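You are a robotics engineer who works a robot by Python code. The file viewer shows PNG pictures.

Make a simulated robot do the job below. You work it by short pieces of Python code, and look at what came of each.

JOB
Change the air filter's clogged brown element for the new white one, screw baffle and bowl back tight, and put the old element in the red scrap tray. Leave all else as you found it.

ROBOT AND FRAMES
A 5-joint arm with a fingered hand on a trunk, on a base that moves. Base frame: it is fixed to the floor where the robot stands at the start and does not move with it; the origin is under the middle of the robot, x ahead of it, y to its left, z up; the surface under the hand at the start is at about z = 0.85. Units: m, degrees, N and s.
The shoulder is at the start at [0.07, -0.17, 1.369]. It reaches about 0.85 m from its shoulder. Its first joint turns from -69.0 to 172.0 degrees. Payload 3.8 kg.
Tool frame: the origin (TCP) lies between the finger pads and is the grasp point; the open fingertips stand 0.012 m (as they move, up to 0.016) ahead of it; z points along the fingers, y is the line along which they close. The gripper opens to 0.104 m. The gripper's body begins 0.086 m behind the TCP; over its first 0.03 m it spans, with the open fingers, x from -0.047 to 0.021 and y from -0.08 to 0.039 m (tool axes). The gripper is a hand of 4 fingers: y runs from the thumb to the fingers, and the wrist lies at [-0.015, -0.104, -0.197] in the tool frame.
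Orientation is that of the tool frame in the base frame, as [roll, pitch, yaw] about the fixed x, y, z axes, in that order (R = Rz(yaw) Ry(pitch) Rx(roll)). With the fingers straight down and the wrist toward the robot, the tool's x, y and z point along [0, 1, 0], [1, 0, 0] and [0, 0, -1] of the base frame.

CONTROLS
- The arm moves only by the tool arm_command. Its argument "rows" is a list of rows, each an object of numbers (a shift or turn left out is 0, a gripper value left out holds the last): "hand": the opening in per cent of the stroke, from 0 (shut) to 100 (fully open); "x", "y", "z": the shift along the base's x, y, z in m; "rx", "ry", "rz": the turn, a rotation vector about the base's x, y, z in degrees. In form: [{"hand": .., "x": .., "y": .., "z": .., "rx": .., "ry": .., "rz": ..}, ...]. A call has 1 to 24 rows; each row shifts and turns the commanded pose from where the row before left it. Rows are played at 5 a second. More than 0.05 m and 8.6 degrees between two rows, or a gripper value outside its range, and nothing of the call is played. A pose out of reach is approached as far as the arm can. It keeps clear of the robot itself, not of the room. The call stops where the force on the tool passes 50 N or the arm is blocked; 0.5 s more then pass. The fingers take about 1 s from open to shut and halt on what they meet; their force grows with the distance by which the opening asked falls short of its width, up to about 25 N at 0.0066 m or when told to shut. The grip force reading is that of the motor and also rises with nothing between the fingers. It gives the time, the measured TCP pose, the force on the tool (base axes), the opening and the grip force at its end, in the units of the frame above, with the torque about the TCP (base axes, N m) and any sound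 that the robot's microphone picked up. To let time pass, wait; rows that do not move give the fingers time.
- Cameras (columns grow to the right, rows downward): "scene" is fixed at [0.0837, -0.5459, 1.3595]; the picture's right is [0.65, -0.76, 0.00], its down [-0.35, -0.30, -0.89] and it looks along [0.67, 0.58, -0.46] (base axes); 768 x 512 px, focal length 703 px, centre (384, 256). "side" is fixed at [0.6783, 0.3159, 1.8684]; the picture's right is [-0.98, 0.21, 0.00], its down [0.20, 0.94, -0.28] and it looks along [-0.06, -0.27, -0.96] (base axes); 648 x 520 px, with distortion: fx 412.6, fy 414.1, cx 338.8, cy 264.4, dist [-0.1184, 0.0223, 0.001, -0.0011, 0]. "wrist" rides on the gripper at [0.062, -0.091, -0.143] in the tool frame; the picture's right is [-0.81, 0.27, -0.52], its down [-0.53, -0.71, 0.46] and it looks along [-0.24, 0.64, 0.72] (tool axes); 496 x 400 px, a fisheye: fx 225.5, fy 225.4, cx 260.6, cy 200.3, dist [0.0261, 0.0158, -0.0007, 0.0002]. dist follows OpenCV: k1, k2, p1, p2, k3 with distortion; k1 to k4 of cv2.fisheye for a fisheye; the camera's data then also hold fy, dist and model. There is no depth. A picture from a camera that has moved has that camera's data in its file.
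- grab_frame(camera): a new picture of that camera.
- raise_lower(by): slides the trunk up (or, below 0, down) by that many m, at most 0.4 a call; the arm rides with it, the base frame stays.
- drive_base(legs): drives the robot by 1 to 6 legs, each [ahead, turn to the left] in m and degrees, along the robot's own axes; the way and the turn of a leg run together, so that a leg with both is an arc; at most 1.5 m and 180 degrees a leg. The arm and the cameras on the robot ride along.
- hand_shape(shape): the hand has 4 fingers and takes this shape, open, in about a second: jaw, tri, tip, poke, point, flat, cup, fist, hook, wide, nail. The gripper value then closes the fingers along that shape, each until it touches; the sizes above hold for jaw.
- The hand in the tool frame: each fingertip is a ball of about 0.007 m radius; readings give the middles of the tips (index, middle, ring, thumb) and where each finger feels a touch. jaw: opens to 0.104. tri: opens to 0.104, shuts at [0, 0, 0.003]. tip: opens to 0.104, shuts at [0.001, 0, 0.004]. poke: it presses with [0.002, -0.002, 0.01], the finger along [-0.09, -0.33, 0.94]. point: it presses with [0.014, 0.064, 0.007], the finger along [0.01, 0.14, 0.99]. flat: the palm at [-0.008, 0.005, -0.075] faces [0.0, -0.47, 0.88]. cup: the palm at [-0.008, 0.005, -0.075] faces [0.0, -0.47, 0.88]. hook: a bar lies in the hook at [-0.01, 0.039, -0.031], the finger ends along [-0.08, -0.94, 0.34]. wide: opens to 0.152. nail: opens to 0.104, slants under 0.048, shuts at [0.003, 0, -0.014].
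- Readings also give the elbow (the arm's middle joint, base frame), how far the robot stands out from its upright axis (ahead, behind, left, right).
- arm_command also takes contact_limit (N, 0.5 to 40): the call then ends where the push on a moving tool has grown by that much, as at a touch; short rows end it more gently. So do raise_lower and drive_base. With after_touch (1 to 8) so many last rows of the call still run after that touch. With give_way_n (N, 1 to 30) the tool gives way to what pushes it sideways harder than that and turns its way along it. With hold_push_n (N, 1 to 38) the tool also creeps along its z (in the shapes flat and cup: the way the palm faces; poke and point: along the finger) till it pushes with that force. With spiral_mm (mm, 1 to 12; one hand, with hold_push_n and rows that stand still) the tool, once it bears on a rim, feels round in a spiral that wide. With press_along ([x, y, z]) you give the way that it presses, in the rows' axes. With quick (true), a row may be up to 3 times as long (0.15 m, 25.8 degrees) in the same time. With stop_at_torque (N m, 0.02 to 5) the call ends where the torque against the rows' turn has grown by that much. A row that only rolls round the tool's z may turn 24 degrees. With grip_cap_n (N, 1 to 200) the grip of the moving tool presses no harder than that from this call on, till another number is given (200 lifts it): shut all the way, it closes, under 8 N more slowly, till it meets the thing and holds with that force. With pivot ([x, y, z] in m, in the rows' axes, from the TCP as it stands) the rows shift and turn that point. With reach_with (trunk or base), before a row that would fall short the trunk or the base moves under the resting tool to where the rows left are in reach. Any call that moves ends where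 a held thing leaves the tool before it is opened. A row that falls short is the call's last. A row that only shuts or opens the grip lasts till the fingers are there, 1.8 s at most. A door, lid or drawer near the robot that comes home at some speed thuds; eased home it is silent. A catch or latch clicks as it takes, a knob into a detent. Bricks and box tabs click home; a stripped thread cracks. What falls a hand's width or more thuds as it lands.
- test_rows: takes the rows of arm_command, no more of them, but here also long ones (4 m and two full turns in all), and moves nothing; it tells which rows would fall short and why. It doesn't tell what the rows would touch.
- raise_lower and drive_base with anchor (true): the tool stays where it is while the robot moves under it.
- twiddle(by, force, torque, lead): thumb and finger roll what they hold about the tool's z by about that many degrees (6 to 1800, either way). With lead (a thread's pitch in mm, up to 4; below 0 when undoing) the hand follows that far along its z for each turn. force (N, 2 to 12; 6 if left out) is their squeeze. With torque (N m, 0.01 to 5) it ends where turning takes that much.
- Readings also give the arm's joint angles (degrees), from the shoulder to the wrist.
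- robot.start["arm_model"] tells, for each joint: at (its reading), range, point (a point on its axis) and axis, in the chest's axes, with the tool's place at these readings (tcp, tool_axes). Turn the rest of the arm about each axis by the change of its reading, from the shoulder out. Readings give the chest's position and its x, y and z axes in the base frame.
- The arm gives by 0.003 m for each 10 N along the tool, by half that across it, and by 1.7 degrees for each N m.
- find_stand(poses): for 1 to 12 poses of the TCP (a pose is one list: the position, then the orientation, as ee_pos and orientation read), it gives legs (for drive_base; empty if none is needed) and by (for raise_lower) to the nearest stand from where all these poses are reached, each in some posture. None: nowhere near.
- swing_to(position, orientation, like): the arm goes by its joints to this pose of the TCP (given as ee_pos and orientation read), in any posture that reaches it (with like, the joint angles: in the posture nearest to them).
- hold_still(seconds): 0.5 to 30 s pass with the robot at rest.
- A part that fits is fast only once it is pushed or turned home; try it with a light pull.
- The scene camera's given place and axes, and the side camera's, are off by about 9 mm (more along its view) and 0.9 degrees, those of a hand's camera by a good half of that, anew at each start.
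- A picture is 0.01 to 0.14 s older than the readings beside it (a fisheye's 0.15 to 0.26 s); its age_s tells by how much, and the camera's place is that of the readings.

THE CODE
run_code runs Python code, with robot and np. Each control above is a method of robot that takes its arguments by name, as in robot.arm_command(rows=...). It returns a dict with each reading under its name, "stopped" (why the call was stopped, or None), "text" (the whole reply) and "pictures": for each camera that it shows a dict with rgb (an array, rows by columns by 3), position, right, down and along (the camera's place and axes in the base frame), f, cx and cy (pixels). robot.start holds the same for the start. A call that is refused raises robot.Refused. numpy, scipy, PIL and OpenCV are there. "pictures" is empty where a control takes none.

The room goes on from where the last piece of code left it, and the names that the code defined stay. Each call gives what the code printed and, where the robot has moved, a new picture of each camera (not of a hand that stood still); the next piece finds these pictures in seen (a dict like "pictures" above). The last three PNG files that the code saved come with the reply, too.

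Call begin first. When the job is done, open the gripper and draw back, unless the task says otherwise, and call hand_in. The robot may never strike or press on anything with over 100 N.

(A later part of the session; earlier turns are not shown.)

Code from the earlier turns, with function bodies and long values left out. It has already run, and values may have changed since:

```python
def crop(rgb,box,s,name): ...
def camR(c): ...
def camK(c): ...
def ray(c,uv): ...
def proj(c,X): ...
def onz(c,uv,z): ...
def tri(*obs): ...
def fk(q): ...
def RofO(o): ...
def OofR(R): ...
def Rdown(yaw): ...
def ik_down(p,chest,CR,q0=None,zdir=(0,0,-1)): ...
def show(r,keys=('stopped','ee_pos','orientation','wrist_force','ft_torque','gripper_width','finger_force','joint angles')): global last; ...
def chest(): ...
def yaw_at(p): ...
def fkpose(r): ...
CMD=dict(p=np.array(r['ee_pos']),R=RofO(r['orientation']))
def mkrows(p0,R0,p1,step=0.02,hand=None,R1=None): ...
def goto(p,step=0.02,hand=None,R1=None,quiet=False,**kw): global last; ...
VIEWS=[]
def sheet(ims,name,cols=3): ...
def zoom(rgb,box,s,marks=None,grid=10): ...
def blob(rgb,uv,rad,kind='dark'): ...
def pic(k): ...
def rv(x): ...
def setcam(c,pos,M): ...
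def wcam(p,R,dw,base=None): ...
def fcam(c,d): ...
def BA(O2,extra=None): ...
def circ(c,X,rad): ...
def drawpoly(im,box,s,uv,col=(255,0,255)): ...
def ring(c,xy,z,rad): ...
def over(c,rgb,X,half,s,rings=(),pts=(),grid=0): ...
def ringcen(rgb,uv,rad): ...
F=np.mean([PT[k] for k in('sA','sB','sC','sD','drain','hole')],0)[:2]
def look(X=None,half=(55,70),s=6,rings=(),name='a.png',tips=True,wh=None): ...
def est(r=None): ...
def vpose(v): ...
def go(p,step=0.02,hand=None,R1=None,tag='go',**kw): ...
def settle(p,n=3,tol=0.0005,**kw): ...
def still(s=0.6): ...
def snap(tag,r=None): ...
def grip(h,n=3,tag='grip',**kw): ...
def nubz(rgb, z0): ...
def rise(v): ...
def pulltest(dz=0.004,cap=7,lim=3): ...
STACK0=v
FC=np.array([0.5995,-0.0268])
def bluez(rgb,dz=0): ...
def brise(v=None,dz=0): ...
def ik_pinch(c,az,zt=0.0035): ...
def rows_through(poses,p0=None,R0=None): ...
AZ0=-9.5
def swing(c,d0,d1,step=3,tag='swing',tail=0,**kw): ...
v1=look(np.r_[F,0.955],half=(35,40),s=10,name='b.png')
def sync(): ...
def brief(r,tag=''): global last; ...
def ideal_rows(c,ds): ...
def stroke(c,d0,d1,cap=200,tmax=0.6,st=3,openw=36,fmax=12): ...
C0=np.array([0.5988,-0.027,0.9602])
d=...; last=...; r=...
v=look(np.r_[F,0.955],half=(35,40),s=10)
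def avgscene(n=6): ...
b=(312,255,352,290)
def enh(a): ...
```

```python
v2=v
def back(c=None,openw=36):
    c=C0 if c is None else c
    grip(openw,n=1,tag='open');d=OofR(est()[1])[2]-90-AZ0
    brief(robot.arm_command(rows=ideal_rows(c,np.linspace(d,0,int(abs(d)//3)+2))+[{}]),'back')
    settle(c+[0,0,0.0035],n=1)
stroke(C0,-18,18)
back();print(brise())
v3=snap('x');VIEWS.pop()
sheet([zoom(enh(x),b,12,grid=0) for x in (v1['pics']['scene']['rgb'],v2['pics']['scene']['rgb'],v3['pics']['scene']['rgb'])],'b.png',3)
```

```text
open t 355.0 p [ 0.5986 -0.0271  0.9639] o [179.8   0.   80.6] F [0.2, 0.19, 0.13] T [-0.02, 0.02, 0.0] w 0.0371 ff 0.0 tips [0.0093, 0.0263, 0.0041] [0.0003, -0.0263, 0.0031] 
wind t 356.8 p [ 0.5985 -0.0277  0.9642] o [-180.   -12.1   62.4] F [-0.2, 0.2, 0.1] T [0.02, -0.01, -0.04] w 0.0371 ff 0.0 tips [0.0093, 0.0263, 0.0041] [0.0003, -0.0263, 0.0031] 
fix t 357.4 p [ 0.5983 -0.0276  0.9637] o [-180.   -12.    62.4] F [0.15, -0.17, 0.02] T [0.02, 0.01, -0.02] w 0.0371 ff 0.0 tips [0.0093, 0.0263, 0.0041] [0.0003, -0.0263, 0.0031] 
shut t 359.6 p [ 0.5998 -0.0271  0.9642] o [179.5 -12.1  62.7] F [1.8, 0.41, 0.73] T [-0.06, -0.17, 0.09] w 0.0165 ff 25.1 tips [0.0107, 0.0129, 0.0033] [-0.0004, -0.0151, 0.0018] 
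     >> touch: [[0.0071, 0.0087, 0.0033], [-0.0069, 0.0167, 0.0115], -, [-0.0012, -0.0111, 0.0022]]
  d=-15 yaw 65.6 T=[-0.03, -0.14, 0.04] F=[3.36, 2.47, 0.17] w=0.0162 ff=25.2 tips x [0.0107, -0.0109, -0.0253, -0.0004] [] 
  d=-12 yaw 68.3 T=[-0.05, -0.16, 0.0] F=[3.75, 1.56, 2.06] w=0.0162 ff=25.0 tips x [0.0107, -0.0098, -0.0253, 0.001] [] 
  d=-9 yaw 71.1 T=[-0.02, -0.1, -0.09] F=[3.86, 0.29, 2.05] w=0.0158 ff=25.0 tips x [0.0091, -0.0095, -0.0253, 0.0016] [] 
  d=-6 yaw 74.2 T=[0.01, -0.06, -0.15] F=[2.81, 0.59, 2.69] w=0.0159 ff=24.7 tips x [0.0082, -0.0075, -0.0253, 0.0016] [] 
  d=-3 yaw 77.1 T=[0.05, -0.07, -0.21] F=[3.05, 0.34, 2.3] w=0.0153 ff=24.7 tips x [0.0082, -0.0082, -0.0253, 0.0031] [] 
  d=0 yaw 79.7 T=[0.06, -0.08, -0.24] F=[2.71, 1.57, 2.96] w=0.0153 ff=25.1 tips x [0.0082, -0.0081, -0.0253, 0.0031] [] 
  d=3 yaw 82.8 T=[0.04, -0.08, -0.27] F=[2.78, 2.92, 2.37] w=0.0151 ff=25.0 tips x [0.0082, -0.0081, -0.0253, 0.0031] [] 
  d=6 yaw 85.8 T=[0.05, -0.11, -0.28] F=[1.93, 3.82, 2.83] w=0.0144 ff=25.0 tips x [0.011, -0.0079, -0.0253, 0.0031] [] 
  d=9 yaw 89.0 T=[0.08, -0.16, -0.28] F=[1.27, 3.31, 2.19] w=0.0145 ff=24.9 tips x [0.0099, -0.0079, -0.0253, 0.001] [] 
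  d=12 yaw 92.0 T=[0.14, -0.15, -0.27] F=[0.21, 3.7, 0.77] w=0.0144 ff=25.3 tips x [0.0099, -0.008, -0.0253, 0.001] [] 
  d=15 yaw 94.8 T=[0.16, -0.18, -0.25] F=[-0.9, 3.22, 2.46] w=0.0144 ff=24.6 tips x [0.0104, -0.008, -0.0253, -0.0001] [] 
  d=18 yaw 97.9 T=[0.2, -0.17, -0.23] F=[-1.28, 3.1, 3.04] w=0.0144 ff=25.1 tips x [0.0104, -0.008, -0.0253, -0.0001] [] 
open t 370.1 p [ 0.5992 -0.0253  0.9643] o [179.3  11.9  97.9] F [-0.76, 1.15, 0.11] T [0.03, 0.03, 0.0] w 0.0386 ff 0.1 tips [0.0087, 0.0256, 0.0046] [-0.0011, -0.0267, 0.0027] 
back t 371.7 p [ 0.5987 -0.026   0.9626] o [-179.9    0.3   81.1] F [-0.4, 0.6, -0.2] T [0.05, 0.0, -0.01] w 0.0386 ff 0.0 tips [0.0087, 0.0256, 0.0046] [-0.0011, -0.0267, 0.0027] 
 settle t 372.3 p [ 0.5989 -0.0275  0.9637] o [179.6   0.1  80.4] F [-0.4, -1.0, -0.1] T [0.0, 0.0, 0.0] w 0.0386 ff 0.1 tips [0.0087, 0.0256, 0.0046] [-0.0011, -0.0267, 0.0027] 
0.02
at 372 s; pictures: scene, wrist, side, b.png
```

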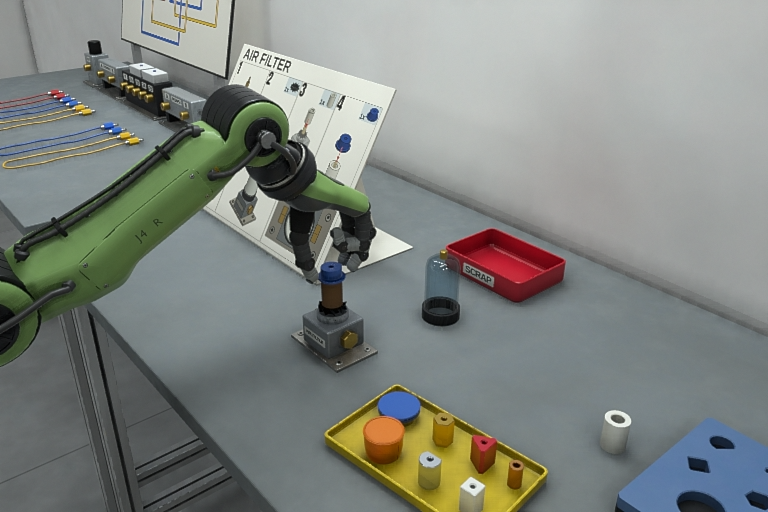

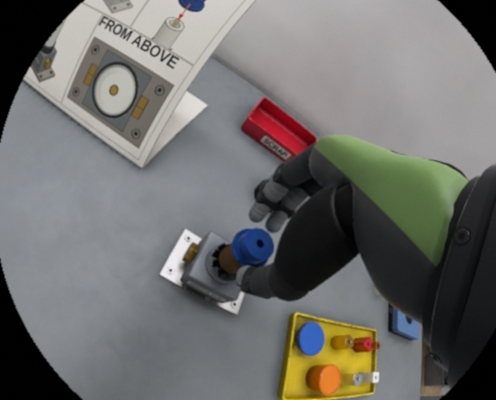

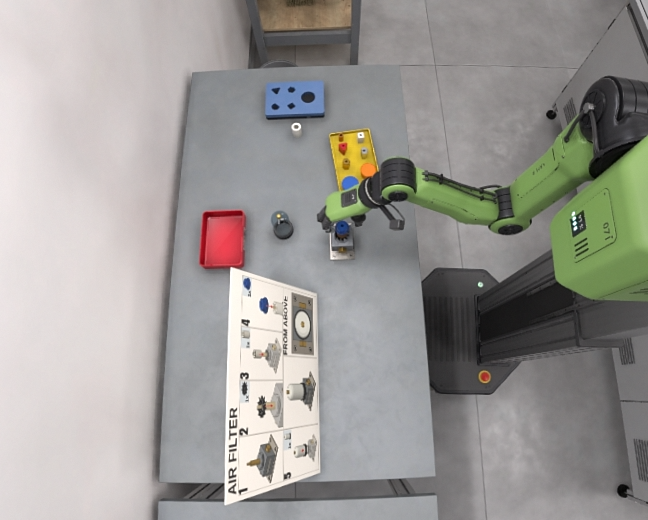

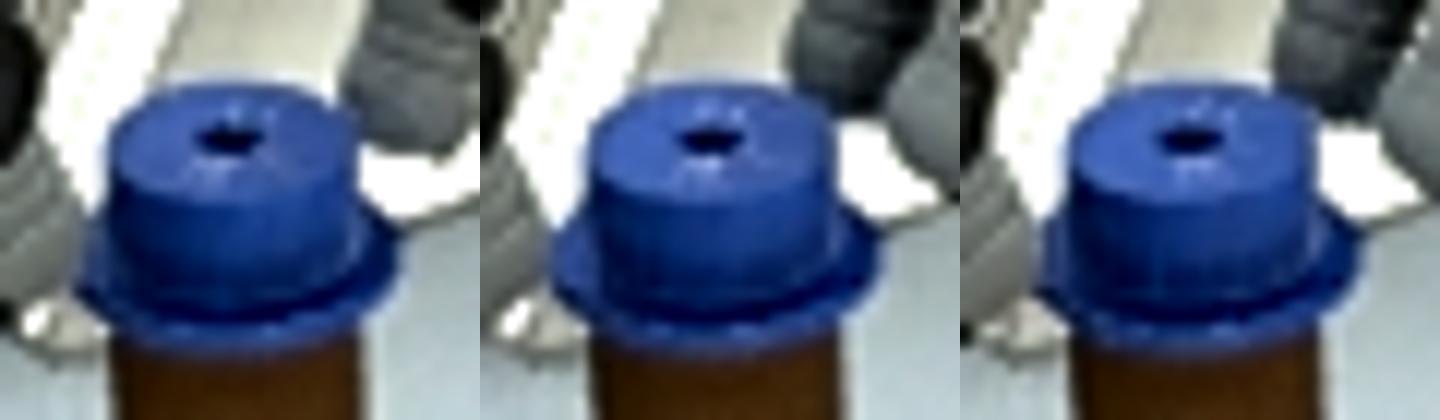

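```python
for k in range(3):
    r=stroke(C0,-15,18,cap=22)
    if abs(r['ft_torque'][2])<0.1: break
back();print(brise())
```

```text
open t 372.7 p [ 0.5989 -0.0275  0.9636] o [179.6   0.1  80.4] F [-0.05, -0.09, 0.09] T [-0.03, 0.02, -0.02] w 0.0386 ff 0.1 tips [0.0087, 0.0256, 0.0046] [-0.0011, -0.0267, 0.0027] 
wind t 374.0 p [ 0.5981 -0.0284  0.9646] o [179.7  -9.6  65.8] F [0.0, -0.4, 0.3] T [0.02, 0.01, 0.0] w 0.0386 ff 0.1 tips [0.0087, 0.0256, 0.0046] [-0.0011, -0.0267, 0.0027] 
fix t 374.7 p [ 0.5987 -0.0281  0.9629] o [179.7  -9.7  65.7] F [-0.01, 0.02, -0.03] T [-0.03, -0.01, -0.01] w 0.0386 ff 0.0 tips [0.0087, 0.0256, 0.0046] [-0.0011, -0.0267, 0.0027] 
fix t 375.4 p [ 0.5987 -0.028   0.9629] o [179.7  -9.8  65.7] F [-0.13, 0.01, 0.22] T [-0.01, 0.02, 0.0] w 0.0386 ff 0.1 tips [0.0087, 0.0256, 0.0046] [-0.0011, -0.0267, 0.0027] 
shut t 377.5 p [ 0.5995 -0.0281  0.964 ] o [179.4  -9.8  65.8] F [1.21, -0.16, 0.72] T [-0.11, -0.13, 0.01] w 0.0185 ff 21.9 tips [0.0093, 0.015, 0.0044] [0.0003, -0.0175, 0.0031] 
     >> touch: [[0.0052, 0.0107, 0.0025], [-0.0054, 0.0173, 0.0125], -, [-0.0006, -0.0121, 0.0029]]
  d=-12 yaw 68.9 T=[-0.11, -0.2, -0.03] F=[3.15, 1.46, 0.9] w=0.0185 ff=21.9 tips x [0.0079, -0.0099, -0.0249, 0.0003] [] 
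  d=-9 yaw 71.6 T=[-0.13, -0.1, -0.14] F=[0.65, -0.52, 0.57] w=0.0185 ff=22.2 tips x [0.0082, -0.0094, -0.0249, -0.0006] [] 
  d=-6 yaw 74.5 T=[-0.16, -0.16, -0.13] F=[1.0, -1.31, 0.09] w=0.0181 ff=22.2 tips x [0.0083, -0.0094, -0.0249, 0.0017] [] 
  d=-3 yaw 77.3 T=[-0.05, -0.05, -0.08] F=[0.95, -1.59, -0.93] w=0.0167 ff=21.7 tips x [0.0083, -0.0088, -0.0249, 0.0013] [] 
  d=0 yaw 80.3 T=[0.03, -0.06, -0.15] F=[0.27, -0.87, -0.99] w=0.0163 ff=21.9 tips x [0.0085, -0.0088, -0.0249, 0.0011] [] 
  d=3 yaw 83.4 T=[0.0, -0.04, -0.19] F=[0.14, -0.48, -0.83] w=0.0161 ff=22.0 tips x [0.0094, -0.0088, -0.0249, 0.0018] [] 
  d=6 yaw 86.1 T=[0.01, -0.08, -0.18] F=[0.75, -2.38, 0.01] w=0.017 ff=22.2 tips x [0.009, -0.0088, -0.0249, 0.0002] [] 
  d=9 yaw 89.1 T=[0.02, -0.09, -0.18] F=[0.88, -2.53, 0.62] w=0.0176 ff=21.8 tips x [0.009, -0.0088, -0.0249, -0.0011] [] 
  d=12 yaw 92.1 T=[0.04, -0.07, -0.19] F=[-0.35, -3.05, -0.26] w=0.0177 ff=21.8 tips x [0.009, -0.0088, -0.0249, -0.0018] [] 
  d=15 yaw 95.4 T=[0.09, -0.09, -0.15] F=[-1.02, -2.84, -0.23] w=0.0174 ff=22.1 tips x [0.0092, -0.0088, -0.0249, -0.0018] [] 
  d=18 yaw 98.2 T=[0.17, -0.12, -0.16] F=[-0.33, -4.42, 0.11] w=0.0171 ff=21.8 tips x [0.0092, -0.0088, -0.0249, -0.0018] [] 
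open t 389.3 p [ 0.5992 -0.0269  0.9635] o [179.6  12.2  98.2] F [-0.3, -1.04, 0.04] T [0.0, 0.0, 0.03] w 0.0383 ff 0.0 tips [0.0089, 0.0263, 0.0039] [0.0001, -0.026, 0.0025] 
wind t 392.2 p [ 0.5983 -0.0271  0.9645] o [179.8  -9.6  65.9] F [0.3, -0.4, -0.6] T [-0.02, 0.0, -0.02] w 0.0384 ff 0.1 tips [0.0089, 0.0263, 0.0039] [0.0001, -0.026, 0.0025] 
fix t 392.8 p [ 0.5984 -0.0271  0.9631] o [179.8  -9.6  65.9] F [-0.16, 0.28, 0.07] T [-0.03, -0.02, -0.03] w 0.0384 ff 0.0 tips [0.0089, 0.0263, 0.0039] [0.0001, -0.026, 0.0025] 
fix t 393.5 p [ 0.5991 -0.0284  0.9633] o [179.8  -9.5  65.9] F [-0.18, -0.29, 0.25] T [-0.01, -0.01, 0.03] w 0.0384 ff 0.0 tips [0.0089, 0.0263, 0.0039] [0.0001, -0.026, 0.0025] 
shut t 395.8 p [ 0.5993 -0.0285  0.9636] o [179.7  -9.5  66. ] F [1.12, -0.19, 0.08] T [-0.1, -0.11, -0.02] w 0.0192 ff 21.9 tips [0.0088, 0.0139, 0.0037] [-0.0001, -0.0164, 0.0017] 
     >> touch: [[0.0054, 0.0113, 0.003], [-0.0045, 0.0157, 0.0113], -, [0.0003, -0.0116, 0.0018]]
  d=-12 yaw 68.8 T=[-0.03, -0.12, -0.12] F=[1.35, 0.99, -0.11] w=0.0186 ff=22.3 tips x [0.0088, -0.0091, -0.0249, 0.001] [] 
  d=-9 yaw 72.0 T=[-0.03, -0.05, -0.09] F=[-0.16, -0.48, -0.45] w=0.0177 ff=22.2 tips x [0.0088, -0.0096, -0.0249, 0.001] [] 
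  d=-6 yaw 74.7 T=[0.0, -0.01, -0.13] F=[-1.96, -3.23, -0.36] w=0.0177 ff=21.7 tips x [0.0088, -0.0096, -0.0249, 0.001] [] 
  d=-3 yaw 77.5 T=[0.06, -0.05, -0.13] F=[-2.32, -2.94, -1.3] w=0.0173 ff=22.0 tips x [0.0088, -0.0096, -0.0249, 0.001] [] 
  d=0 yaw 80.9 T=[0.03, -0.03, -0.17] F=[-1.95, -3.54, -0.13] w=0.0171 ff=22.0 tips x [0.0088, -0.0096, -0.0249, 0.001] [] 
  d=3 yaw 83.6 T=[0.05, -0.03, -0.14] F=[-1.18, -1.0, -0.33] w=0.0173 ff=21.1 tips x [0.0088, -0.0096, -0.0249, -0.0007] [] 
  d=6 yaw 86.6 T=[0.06, -0.07, -0.12] F=[-0.93, -1.29, 0.01] w=0.0173 ff=21.9 tips x [0.0088, -0.0096, -0.0249, -0.0007] [] 
  d=9 yaw 89.6 T=[0.1, -0.06, -0.09] F=[-0.96, -1.24, -0.39] w=0.0172 ff=22.2 tips x [0.0088, -0.0088, -0.0249, -0.0004] [] 
  d=12 yaw 92.5 T=[0.08, -0.06, -0.12] F=[-1.24, -2.72, -0.61] w=0.0171 ff=21.2 tips x [0.0097, -0.0088, -0.0249, -0.0004] [] 
  d=15 yaw 95.7 T=[0.12, -0.13, -0.11] F=[-0.84, -2.26, 0.12] w=0.0167 ff=22.2 tips x [0.0097, -0.0088, -0.0249, -0.0004] [] 
  d=18 yaw 98.4 T=[0.1, -0.12, -0.05] F=[-0.98, -2.9, -0.13] w=0.0166 ff=21.8 tips x [0.0097, -0.0088, -0.0249, -0.0004] [] 
open t 406.4 p [ 0.5982 -0.0262  0.964 ] o [179.7  12.5  98.6] F [-0.07, -0.73, -0.68] T [0.01, -0.04, -0.01] w 0.039 ff 0.0 tips [0.0091, 0.0259, 0.0043] [-0.0003, -0.0269, 0.0028] 
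back t 408.2 p [ 0.5986 -0.0272  0.9643] o [180.    0.3  80.9] F [-0.3, -0.9, 0.4] T [0.05, 0.02, 0.0] w 0.039 ff 0.1 tips [0.0091, 0.0259, 0.0043] [-0.0003, -0.0269, 0.0028] 
 settle t 408.6 p [ 0.5997 -0.0273  0.963 ] o [179.7  -0.1  80.3] F [0.4, -0.5, 0.1] T [-0.01, -0.01, -0.04] w 0.039 ff 0.1 tips [0.0091, 0.0259, 0.0043] [-0.0003, -0.0269, 0.0028] 
0.13
at 409 s; pictures: scene, wrist, side
```

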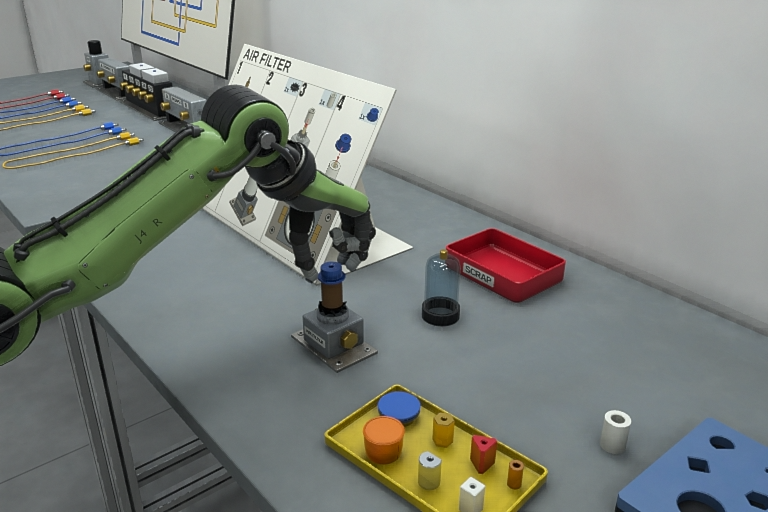

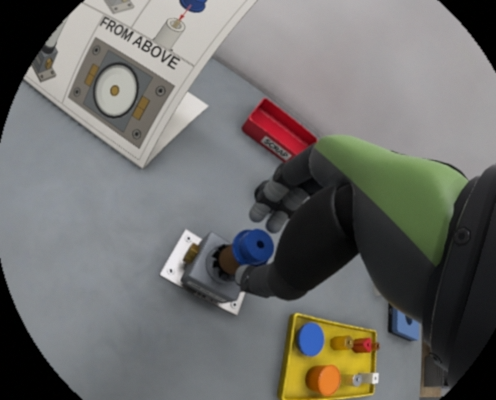

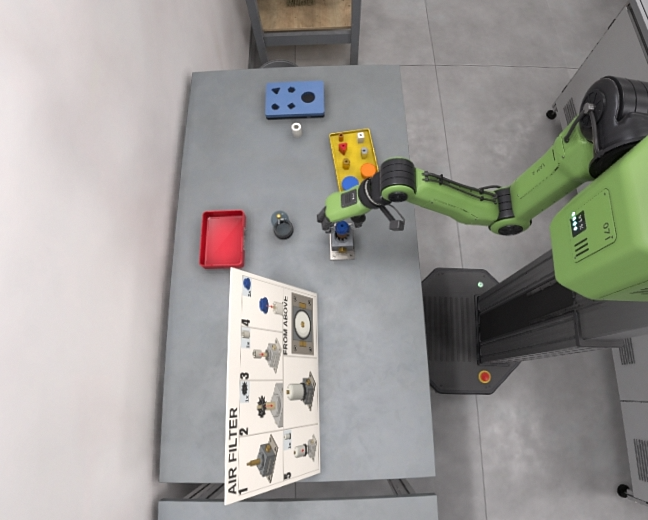

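```python
go(np.r_[FC,0.99],step=0.01)
r=robot.hand_shape(shape='tip');last=r
grip(32,n=1,grip_cap_n=200)
go(np.r_[0.5995,-0.027,0.964],step=0.005)
settle(np.r_[0.5995,-0.027,0.964],n=2)
r=brief(robot.twiddle(by=-240,force=8),'undo');BT=-r['fingers rolled'];print(BT,brise())
v=look(np.r_[F,0.955],half=(35,40),s=10)
```

```text
go t 409.7 p [ 0.5986 -0.0268  0.9909] o [179.9   0.2  80.9] F [0.2, 0.6, -0.2] T [-0.01, 0.03, 0.03] w 0.039 ff 0.2 tips [0.0091, 0.0259, 0.0043] [-0.0003, -0.0269, 0.0028] 
grip t 412.4 p [ 0.5986 -0.0268  0.9908] o [179.9   0.2  80.9] F [0.14, 0.13, 0.03] T [-0.02, 0.0, 0.03] w 0.0346 ff 0.1 tips [-0.0005, 0.0236, 0.0044] [0.0001, -0.024, 0.0028] 
go t 413.8 p [ 0.6001 -0.0264  0.9635] o [-179.8    0.    80.6] F [0.2, -0.8, -0.4] T [0.02, 0.02, 0.02] w 0.0349 ff 0.0 tips [0.0001, 0.0246, 0.004] [0.0003, -0.025, 0.0031] 
 settle t 414.4 p [ 0.6002 -0.0268  0.9635] o [-180.    -0.3   80.1] F [1.1, 0.2, -0.9] T [0.01, -0.01, -0.01] w 0.0349 ff 0.0 tips [0.0001, 0.0246, 0.004] [0.0003, -0.025, 0.0031] 
 settle t 415.1 p [ 0.5994 -0.027   0.9641] o [179.7   0.2  80.6] F [-0.5, 0.5, 0.3] T [0.01, 0.01, 0.02] w 0.0349 ff 0.0 tips [0.0001, 0.0246, 0.004] [0.0003, -0.025, 0.0031] 
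undo t 434.3 p [ 0.5997 -0.0269  0.9639] o [179.8   0.1  80.5] F [0.04, 0.19, 0.11] T [0.01, 0.02, -0.02] w 0.0321 ff 0.1 tips [0.0002, 0.0224, 0.0042] [-0.0016, -0.0228, 0.0033] 
     >> fingers rolled: -240.0
     >> strokes: 8
240.0 0.98
at 434 s; pictures: scene, wrist, side, a.png
```

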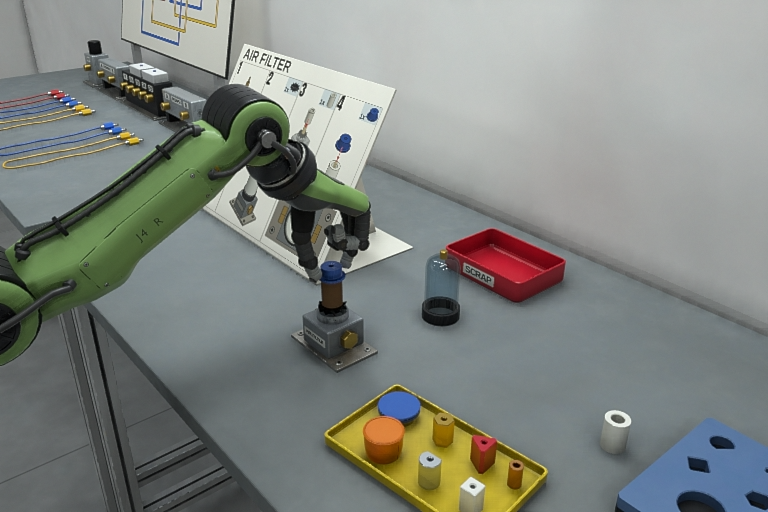

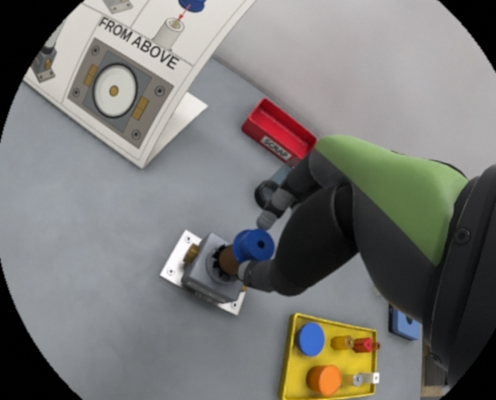

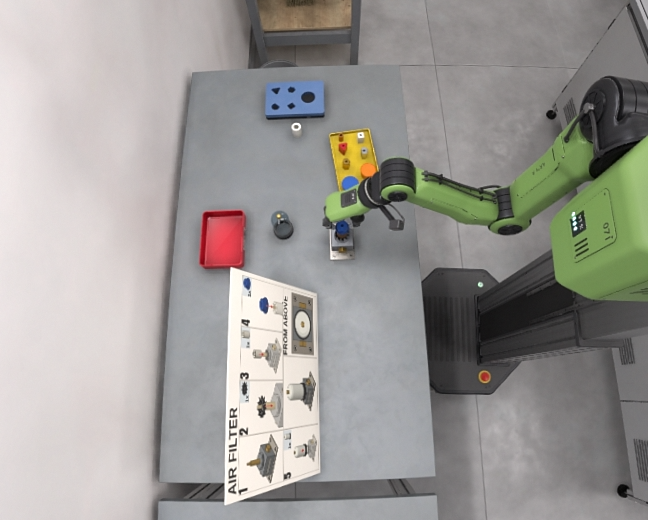

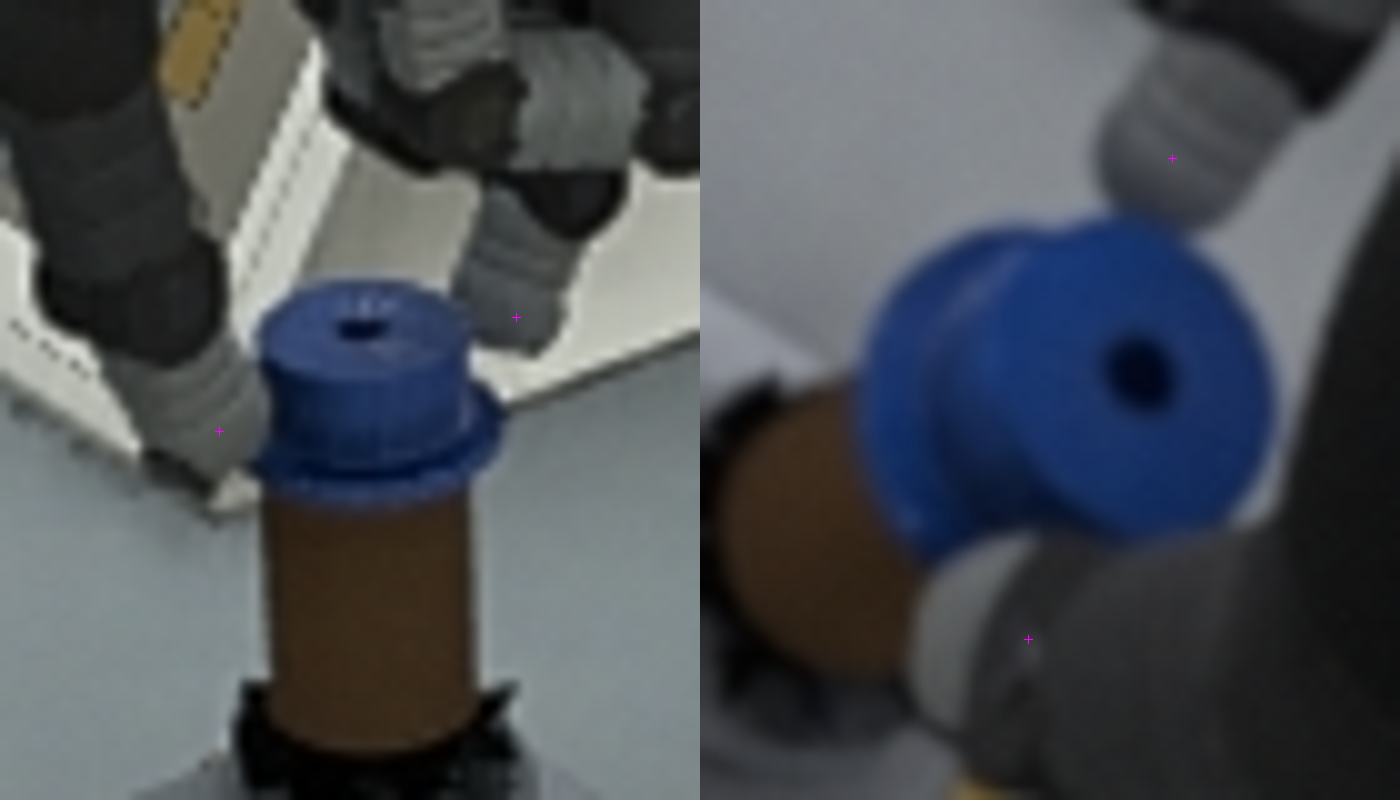

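```python
h=1.0
for i in range(5):
    grip(32,n=1,tag='  open')
    go(np.r_[0.5997,-0.027,0.964+h/1000],tag='up')
    r=brief(robot.twiddle(by=-180,force=5),'undo');BT-=r['fingers rolled']
    h=brise(dz=h/1000);print('BT',BT,'rise',h)
    r,dz=pulltest(dz=0.003,cap=6,lim=2.5);print(dz)
    if not r['stopped']: break
v=look(np.r_[F,0.955],half=(35,40),s=10);print(brise(v,h/1000+.002))
```

```text
open t 434.8 p [ 0.5997 -0.0268  0.964 ] o [179.8   0.   80.5] F [-0.08, 0.33, -0.05] T [0.0, 0.02, 0.02] w 0.0345 ff 0.1 tips [-0.0002, 0.022, 0.0042] [-0.0005, -0.0253, 0.0028] 
up t 435.3 p [ 0.5993 -0.0267  0.9644] o [179.8   0.   80.5] F [0.5, 0.8, -0.7] T [-0.01, -0.01, -0.02] w 0.0345 ff 0.0 tips [-0.0002, 0.022, 0.0042] [-0.0005, -0.0253, 0.0028] 
undo t 452.3 p [ 0.5996 -0.027   0.9653] o [179.8   0.1  80.5] F [-0.12, 0.35, 0.05] T [-0.03, -0.01, 0.02] w 0.0321 ff 0.0 tips [-0.0002, 0.022, 0.0042] [0.0, -0.0229, 0.0032] 
     >> fingers rolled: -179.0
     >> strokes: 7
BT 419.0 rise 1.83
  shut t 453.6 p [ 0.6    -0.027   0.9653] o [179.7   0.1  80.5] F [0.44, -0.08, 0.01] T [-0.01, -0.02, -0.02] w 0.0195 ff 6.0 tips [-0.0002, 0.0171, 0.0038] [0.0003, -0.0179, 0.0028] 
     >> touch: [[0.0008, 0.0131, 0.0047], -, -, [-0.0009, -0.0119, 0.0024]]
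  pull t 454.8 p [ 0.5999 -0.0277  0.9653] o [179.7   0.   80.5] F [-0.5, 0.5, 0.1] T [0.0, -0.02, -0.02] w 0.0189 ff 5.8 tips [-0.0002, 0.0171, 0.0038] [0.0003, -0.0179, 0.0028] STOP stopped in row 4: the force on the tool changed by as much as was asked; the commanded pose now lies on the row's line, as far along as the tool got
     >> touch: [[0.0006, 0.0122, 0.0036], -, -, [-0.0016, -0.0124, 0.0037]]
-5.44114248446359e-06
  open t 456.3 p [ 0.5992 -0.0281  0.9659] o [179.8   0.1  80.4] F [0.13, 0.19, -0.18] T [0.0, 0.03, -0.01] w 0.0342 ff 0.1 tips [-0.0005, 0.0239, 0.0037] [0.0, -0.0241, 0.0031] 
up t 456.8 p [ 0.5994 -0.0271  0.9659] o [-179.9   -0.1   80.3] F [-0.3, -0.6, 0.6] T [-0.03, 0.0, -0.01] w 0.0343 ff 0.1 tips [-0.0005, 0.0239, 0.0037] [0.0, -0.0241, 0.0031] 
undo t 473.5 p [ 0.5993 -0.0271  0.9659] o [-179.8   -0.1   80.3] F [0.27, 0.01, -0.02] T [-0.01, 0.01, -0.01] w 0.0323 ff 0.1 tips [-0.0002, 0.0228, 0.0043] [0.0015, -0.0233, 0.0031] 
     >> fingers rolled: -178.0
     >> strokes: 7
BT 597.0 rise 2.53
  shut t 475.2 p [ 0.5995 -0.0271  0.9656] o [-179.8   -0.1   80.3] F [0.24, -0.17, 0.05] T [-0.03, 0.0, -0.03] w 0.0221 ff 5.9 tips [0.0005, 0.0166, 0.0038] [0.0, -0.0182, 0.0028] 
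     >> touch: [[0.0001, 0.0134, 0.004], -, -, [0.0, -0.012, 0.0028]]
  pull t 476.6 p [ 0.5993 -0.0271  0.966 ] o [-179.8   -0.1   80.3] F [0.3, 0.0, 0.8] T [-0.01, -0.01, -0.02] w 0.0218 ff 6.3 tips [0.0005, 0.0166, 0.0038] [0.0, -0.0182, 0.0028] STOP stopped in row 4: the force on the tool changed by as much as was asked; the commanded pose now lies on the row's line, as far along as the tool got
     >> touch: [[-0.0003, 0.0131, 0.0049], -, -, [-0.0001, -0.0119, 0.0032]]
0.00040047125735476197
  open t 478.1 p [ 0.5996 -0.0273  0.9661] o [-179.8   -0.1   80.3] F [0.19, 0.02, -0.63] T [-0.02, -0.01, 0.01] w 0.0343 ff 0.1 tips [-0.0009, 0.024, 0.0042] [0.0003, -0.0239, 0.0033] 
up t 478.6 p [ 0.5992 -0.0265  0.9669] o [-179.8    0.1   80.7] F [0.0, 0.7, 0.4] T [-0.03, 0.01, 0.02] w 0.0343 ff 0.0 tips [-0.0009, 0.024, 0.0042] [0.0003, -0.0239, 0.0033] 
undo t 495.9 p [ 0.5997 -0.0266  0.967 ] o [-179.8    0.    80.7] F [0.4, -0.23, 0.21] T [-0.02, -0.01, 0.0] w 0.0304 ff 0.0 tips [-0.0002, 0.0226, 0.0041] [-0.0008, -0.0225, 0.0026] 
     >> fingers rolled: -179.0
     >> strokes: 7
BT 776.0 rise 2.83
  shut t 497.6 p [ 0.5993 -0.0261  0.967 ] o [-179.8    0.    80.7] F [0.17, 0.04, 0.18] T [-0.01, -0.01, -0.02] w 0.0204 ff 6.2 tips [0.0, 0.0178, 0.0044] [0.0008, -0.0171, 0.0037] 
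     >> touch: [[-0.0009, 0.0138, 0.0049], -, -, [-0.0015, -0.0119, 0.0029]]
  pull t 498.8 p [ 0.5996 -0.0262  0.9675] o [-179.7    0.    80.7] F [0.7, 0.8, 0.3] T [-0.02, 0.0, -0.05] w 0.0207 ff 6.1 tips [0.0, 0.0178, 0.0044] [0.0005, -0.0177, 0.0029] STOP stopped in row 3: the force on the tool changed by as much as was asked; the commanded pose now lies on the row's line, as far along as the tool got
     >> touch: [[-0.0004, 0.0128, 0.0041], -, -, [-0.0008, -0.0123, 0.0024]]
0.00046676218104546585
  open t 500.4 p [ 0.5997 -0.0261  0.9673] o [-179.7    0.    80.7] F [0.0, 0.25, -0.4] T [0.0, -0.01, 0.0] w 0.0324 ff 0.0 tips [-0.0005, 0.0231, 0.0041] [-0.0003, -0.0252, 0.0036] 
up t 500.8 p [ 0.5987 -0.0273  0.9673] o [179.9   0.2  80.8] F [0.1, 0.3, -0.2] T [0.0, 0.01, -0.01] w 0.0324 ff 0.1 tips [-0.0005, 0.0231, 0.0041] [-0.0003, -0.0252, 0.0036] 
undo t 515.9 p [ 0.5988 -0.0274  0.9673] o [179.9   0.2  80.8] F [1.07, -0.3, 0.1] T [0.02, -0.04, -0.02] w 0.0293 ff 0.0 tips [0.0012, 0.0222, 0.0052] [-0.0011, -0.0235, 0.0033] 
     >> fingers rolled: -178.0
     >> strokes: 6
BT 954.0 rise 3.41
  shut t 517.5 p [ 0.5996 -0.0274  0.9674] o [179.8   0.2  80.8] F [1.17, -0.02, 0.08] T [-0.01, 0.0, -0.03] w 0.0212 ff 5.7 tips [0.0001, 0.0168, 0.0041] [-0.0001, -0.0184, 0.0022] 
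     >> touch: [[0.0001, 0.0129, 0.0042], -, -, [0.0001, -0.0122, 0.0032]]
  pull t 519.0 p [ 0.6    -0.0269  0.9679] o [179.8   0.2  80.8] F [1.6, 0.3, -0.7] T [-0.03, -0.03, -0.03] w 0.0211 ff 6.4 tips [0.0001, 0.0168, 0.0041] [-0.0001, -0.0184, 0.0022] STOP stopped in row 5: the force on the tool changed by as much as was asked; the commanded pose now lies on the row's line, as far along as the tool got
     >> touch: [[-0.0004, 0.0138, 0.0038], -, -, [-0.001, -0.0114, 0.0025]]
0.0005297087046778337
  open t 520.5 p [ 0.5994 -0.0265  0.9678] o [179.9   0.2  80.8] F [0.44, -0.34, -0.28] T [0.01, 0.01, 0.0] w 0.0333 ff 0.0 tips [-0.0004, 0.024, 0.0037] [0.0003, -0.0241, 0.0032] 
up t 521.2 p [ 0.5987 -0.0279  0.9677] o [179.8   0.   80.4] F [0.2, -0.7, 0.3] T [-0.01, -0.03, -0.04] w 0.0332 ff 0.0 tips [-0.0004, 0.024, 0.0037] [0.0003, -0.0241, 0.0032] 
undo t 536.2 p [ 0.5986 -0.0279  0.9676] o [179.8   0.1  80.4] F [1.14, -0.58, 0.12] T [0.0, 0.0, 0.02] w 0.0275 ff 0.1 tips [-0.0002, 0.0217, 0.005] [0.0007, -0.0221, 0.0037] 
     >> fingers rolled: -180.0
     >> strokes: 6
BT 1134.0 rise 3.23
  shut t 537.9 p [ 0.599  -0.0279  0.9678] o [179.7   0.1  80.4] F [0.81, -0.15, 0.23] T [-0.01, -0.03, -0.01] w 0.0198 ff 6.1 tips [0.0002, 0.0166, 0.0039] [0.0002, -0.0197, 0.0029] 
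     >> touch: [[-0.0003, 0.0119, 0.0047], -, -, [0.0001, -0.0124, 0.0034]]
  pull t 539.4 p [ 0.5996 -0.0282  0.9701] o [179.8   0.   80.4] F [1.16, -0.04, -0.19] T [0.03, 0.0, -0.03] w 0.0198 ff 6.0 tips [0.0002, 0.0166, 0.0039] [0.0002, -0.0197, 0.0029] 
     >> touch: [[0.0003, 0.0122, 0.0037], -, -, [0.0001, -0.0134, 0.0028]]
0.00229896083189296
5.0
at 539 s; pictures: scene, wrist, side, a.png
```

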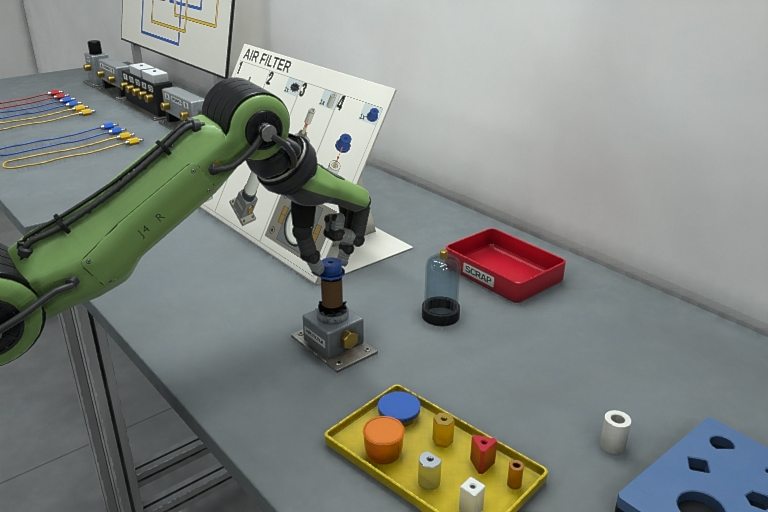

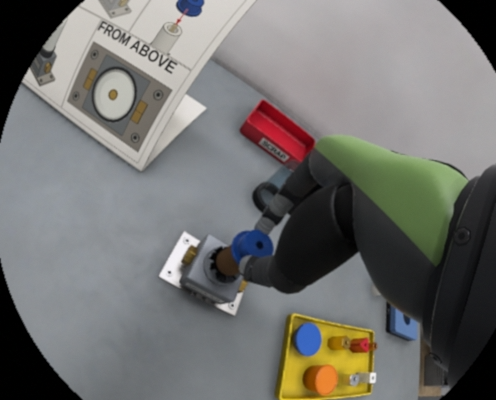

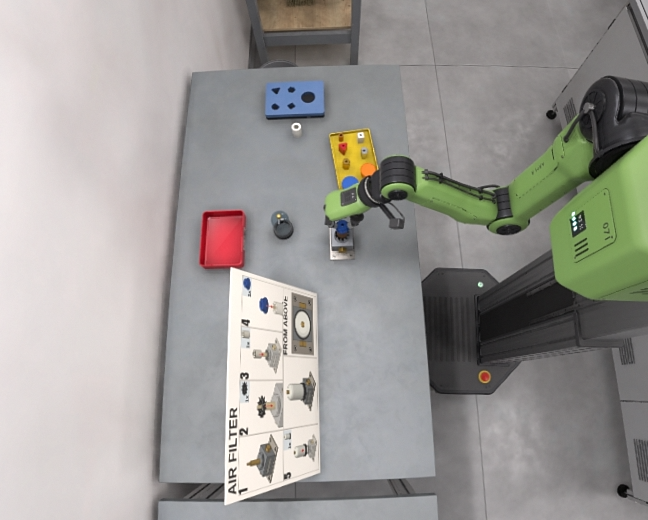

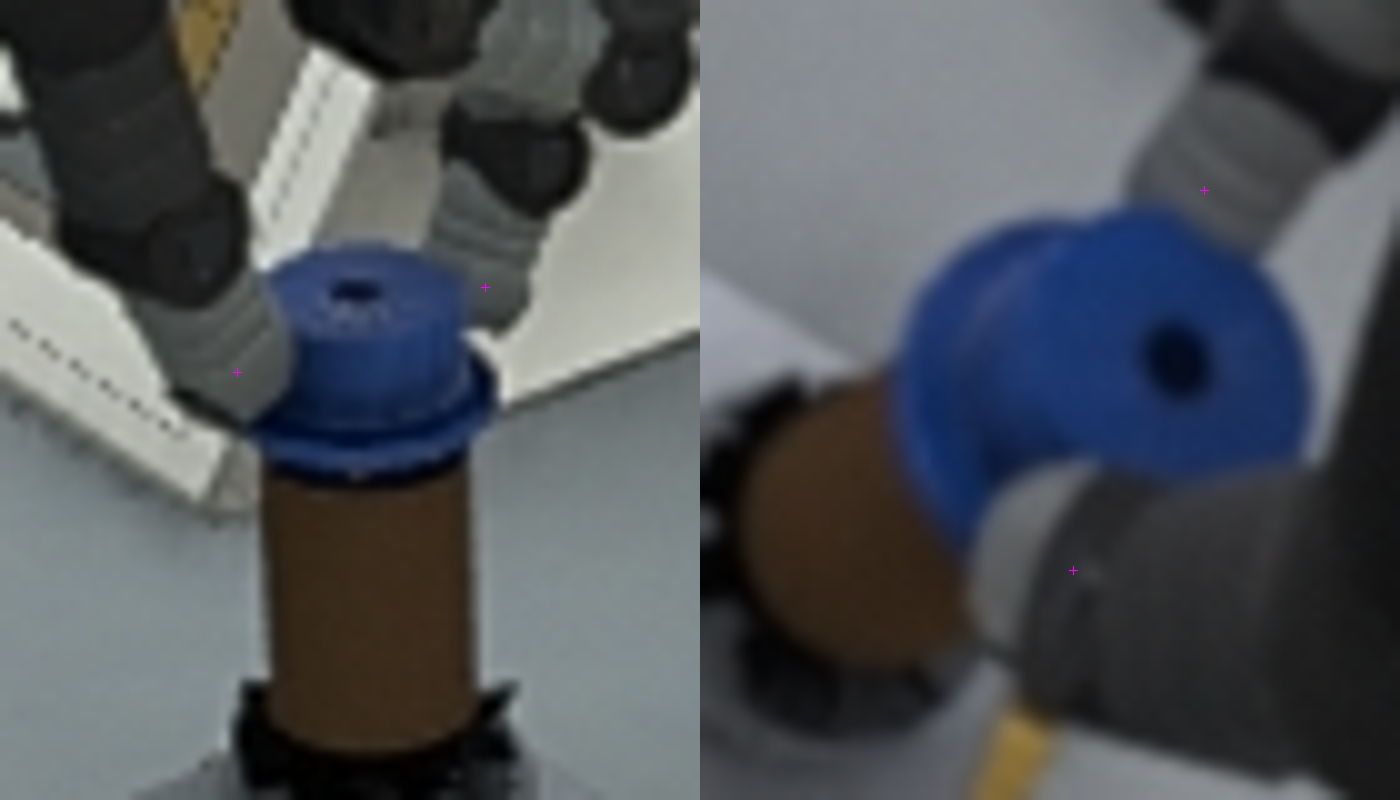

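```python
BAFX=np.array([0.6002,-0.0277])
r=go(np.r_[BAFX,0.98],step=0.002,contact_limit=3)
BAF1=look(np.r_[F,0.96],half=(35,40),s=10,name='b.png')
r=go(np.r_[BAFX,1.0],step=0.004,contact_limit=3)
still()
BAF2=look(np.r_[F,0.97],half=(35,45),s=10)
```

```text
go t 540.9 p [ 0.6008 -0.0276  0.9807] o [-179.7   -0.1   80.6] F [0.7, -0.4, -0.7] T [0.02, 0.0, 0.03] w 0.0198 ff 5.8 tips [-0.0006, 0.0161, 0.0034] [0.0002, -0.0197, 0.0029] 
     >> touch: [[0.0007, 0.0111, 0.0045], -, -, [0.0003, -0.0132, 0.0035]]
go t 542.3 p [ 0.5987 -0.0267  1.0011] o [179.9   0.   80.8] F [0.0, -0.3, -0.4] T [-0.03, -0.02, -0.01] w 0.0193 ff 6.1 tips [0.0008, 0.0143, 0.0043] [-0.0009, -0.0194, 0.0033] 
     >> touch: [[0.0, 0.0111, 0.0041], -, -, [-0.0003, -0.0136, 0.0031]]
still t 542.9 p [ 0.5989 -0.0267  1.0011] o [179.8  -0.   80.8] F [-0.46, 0.13, 0.03] T [-0.01, 0.0, -0.06] w 0.0193 ff 6.3 tips [0.0008, 0.0143, 0.0043] [-0.0009, -0.0194, 0.0033] 
     >> touch: [[0.0002, 0.0108, 0.0043], -, -, [-0.0003, -0.0141, 0.0028]]
at 543 s; pictures: scene, wrist, side, b.png, a.png
```

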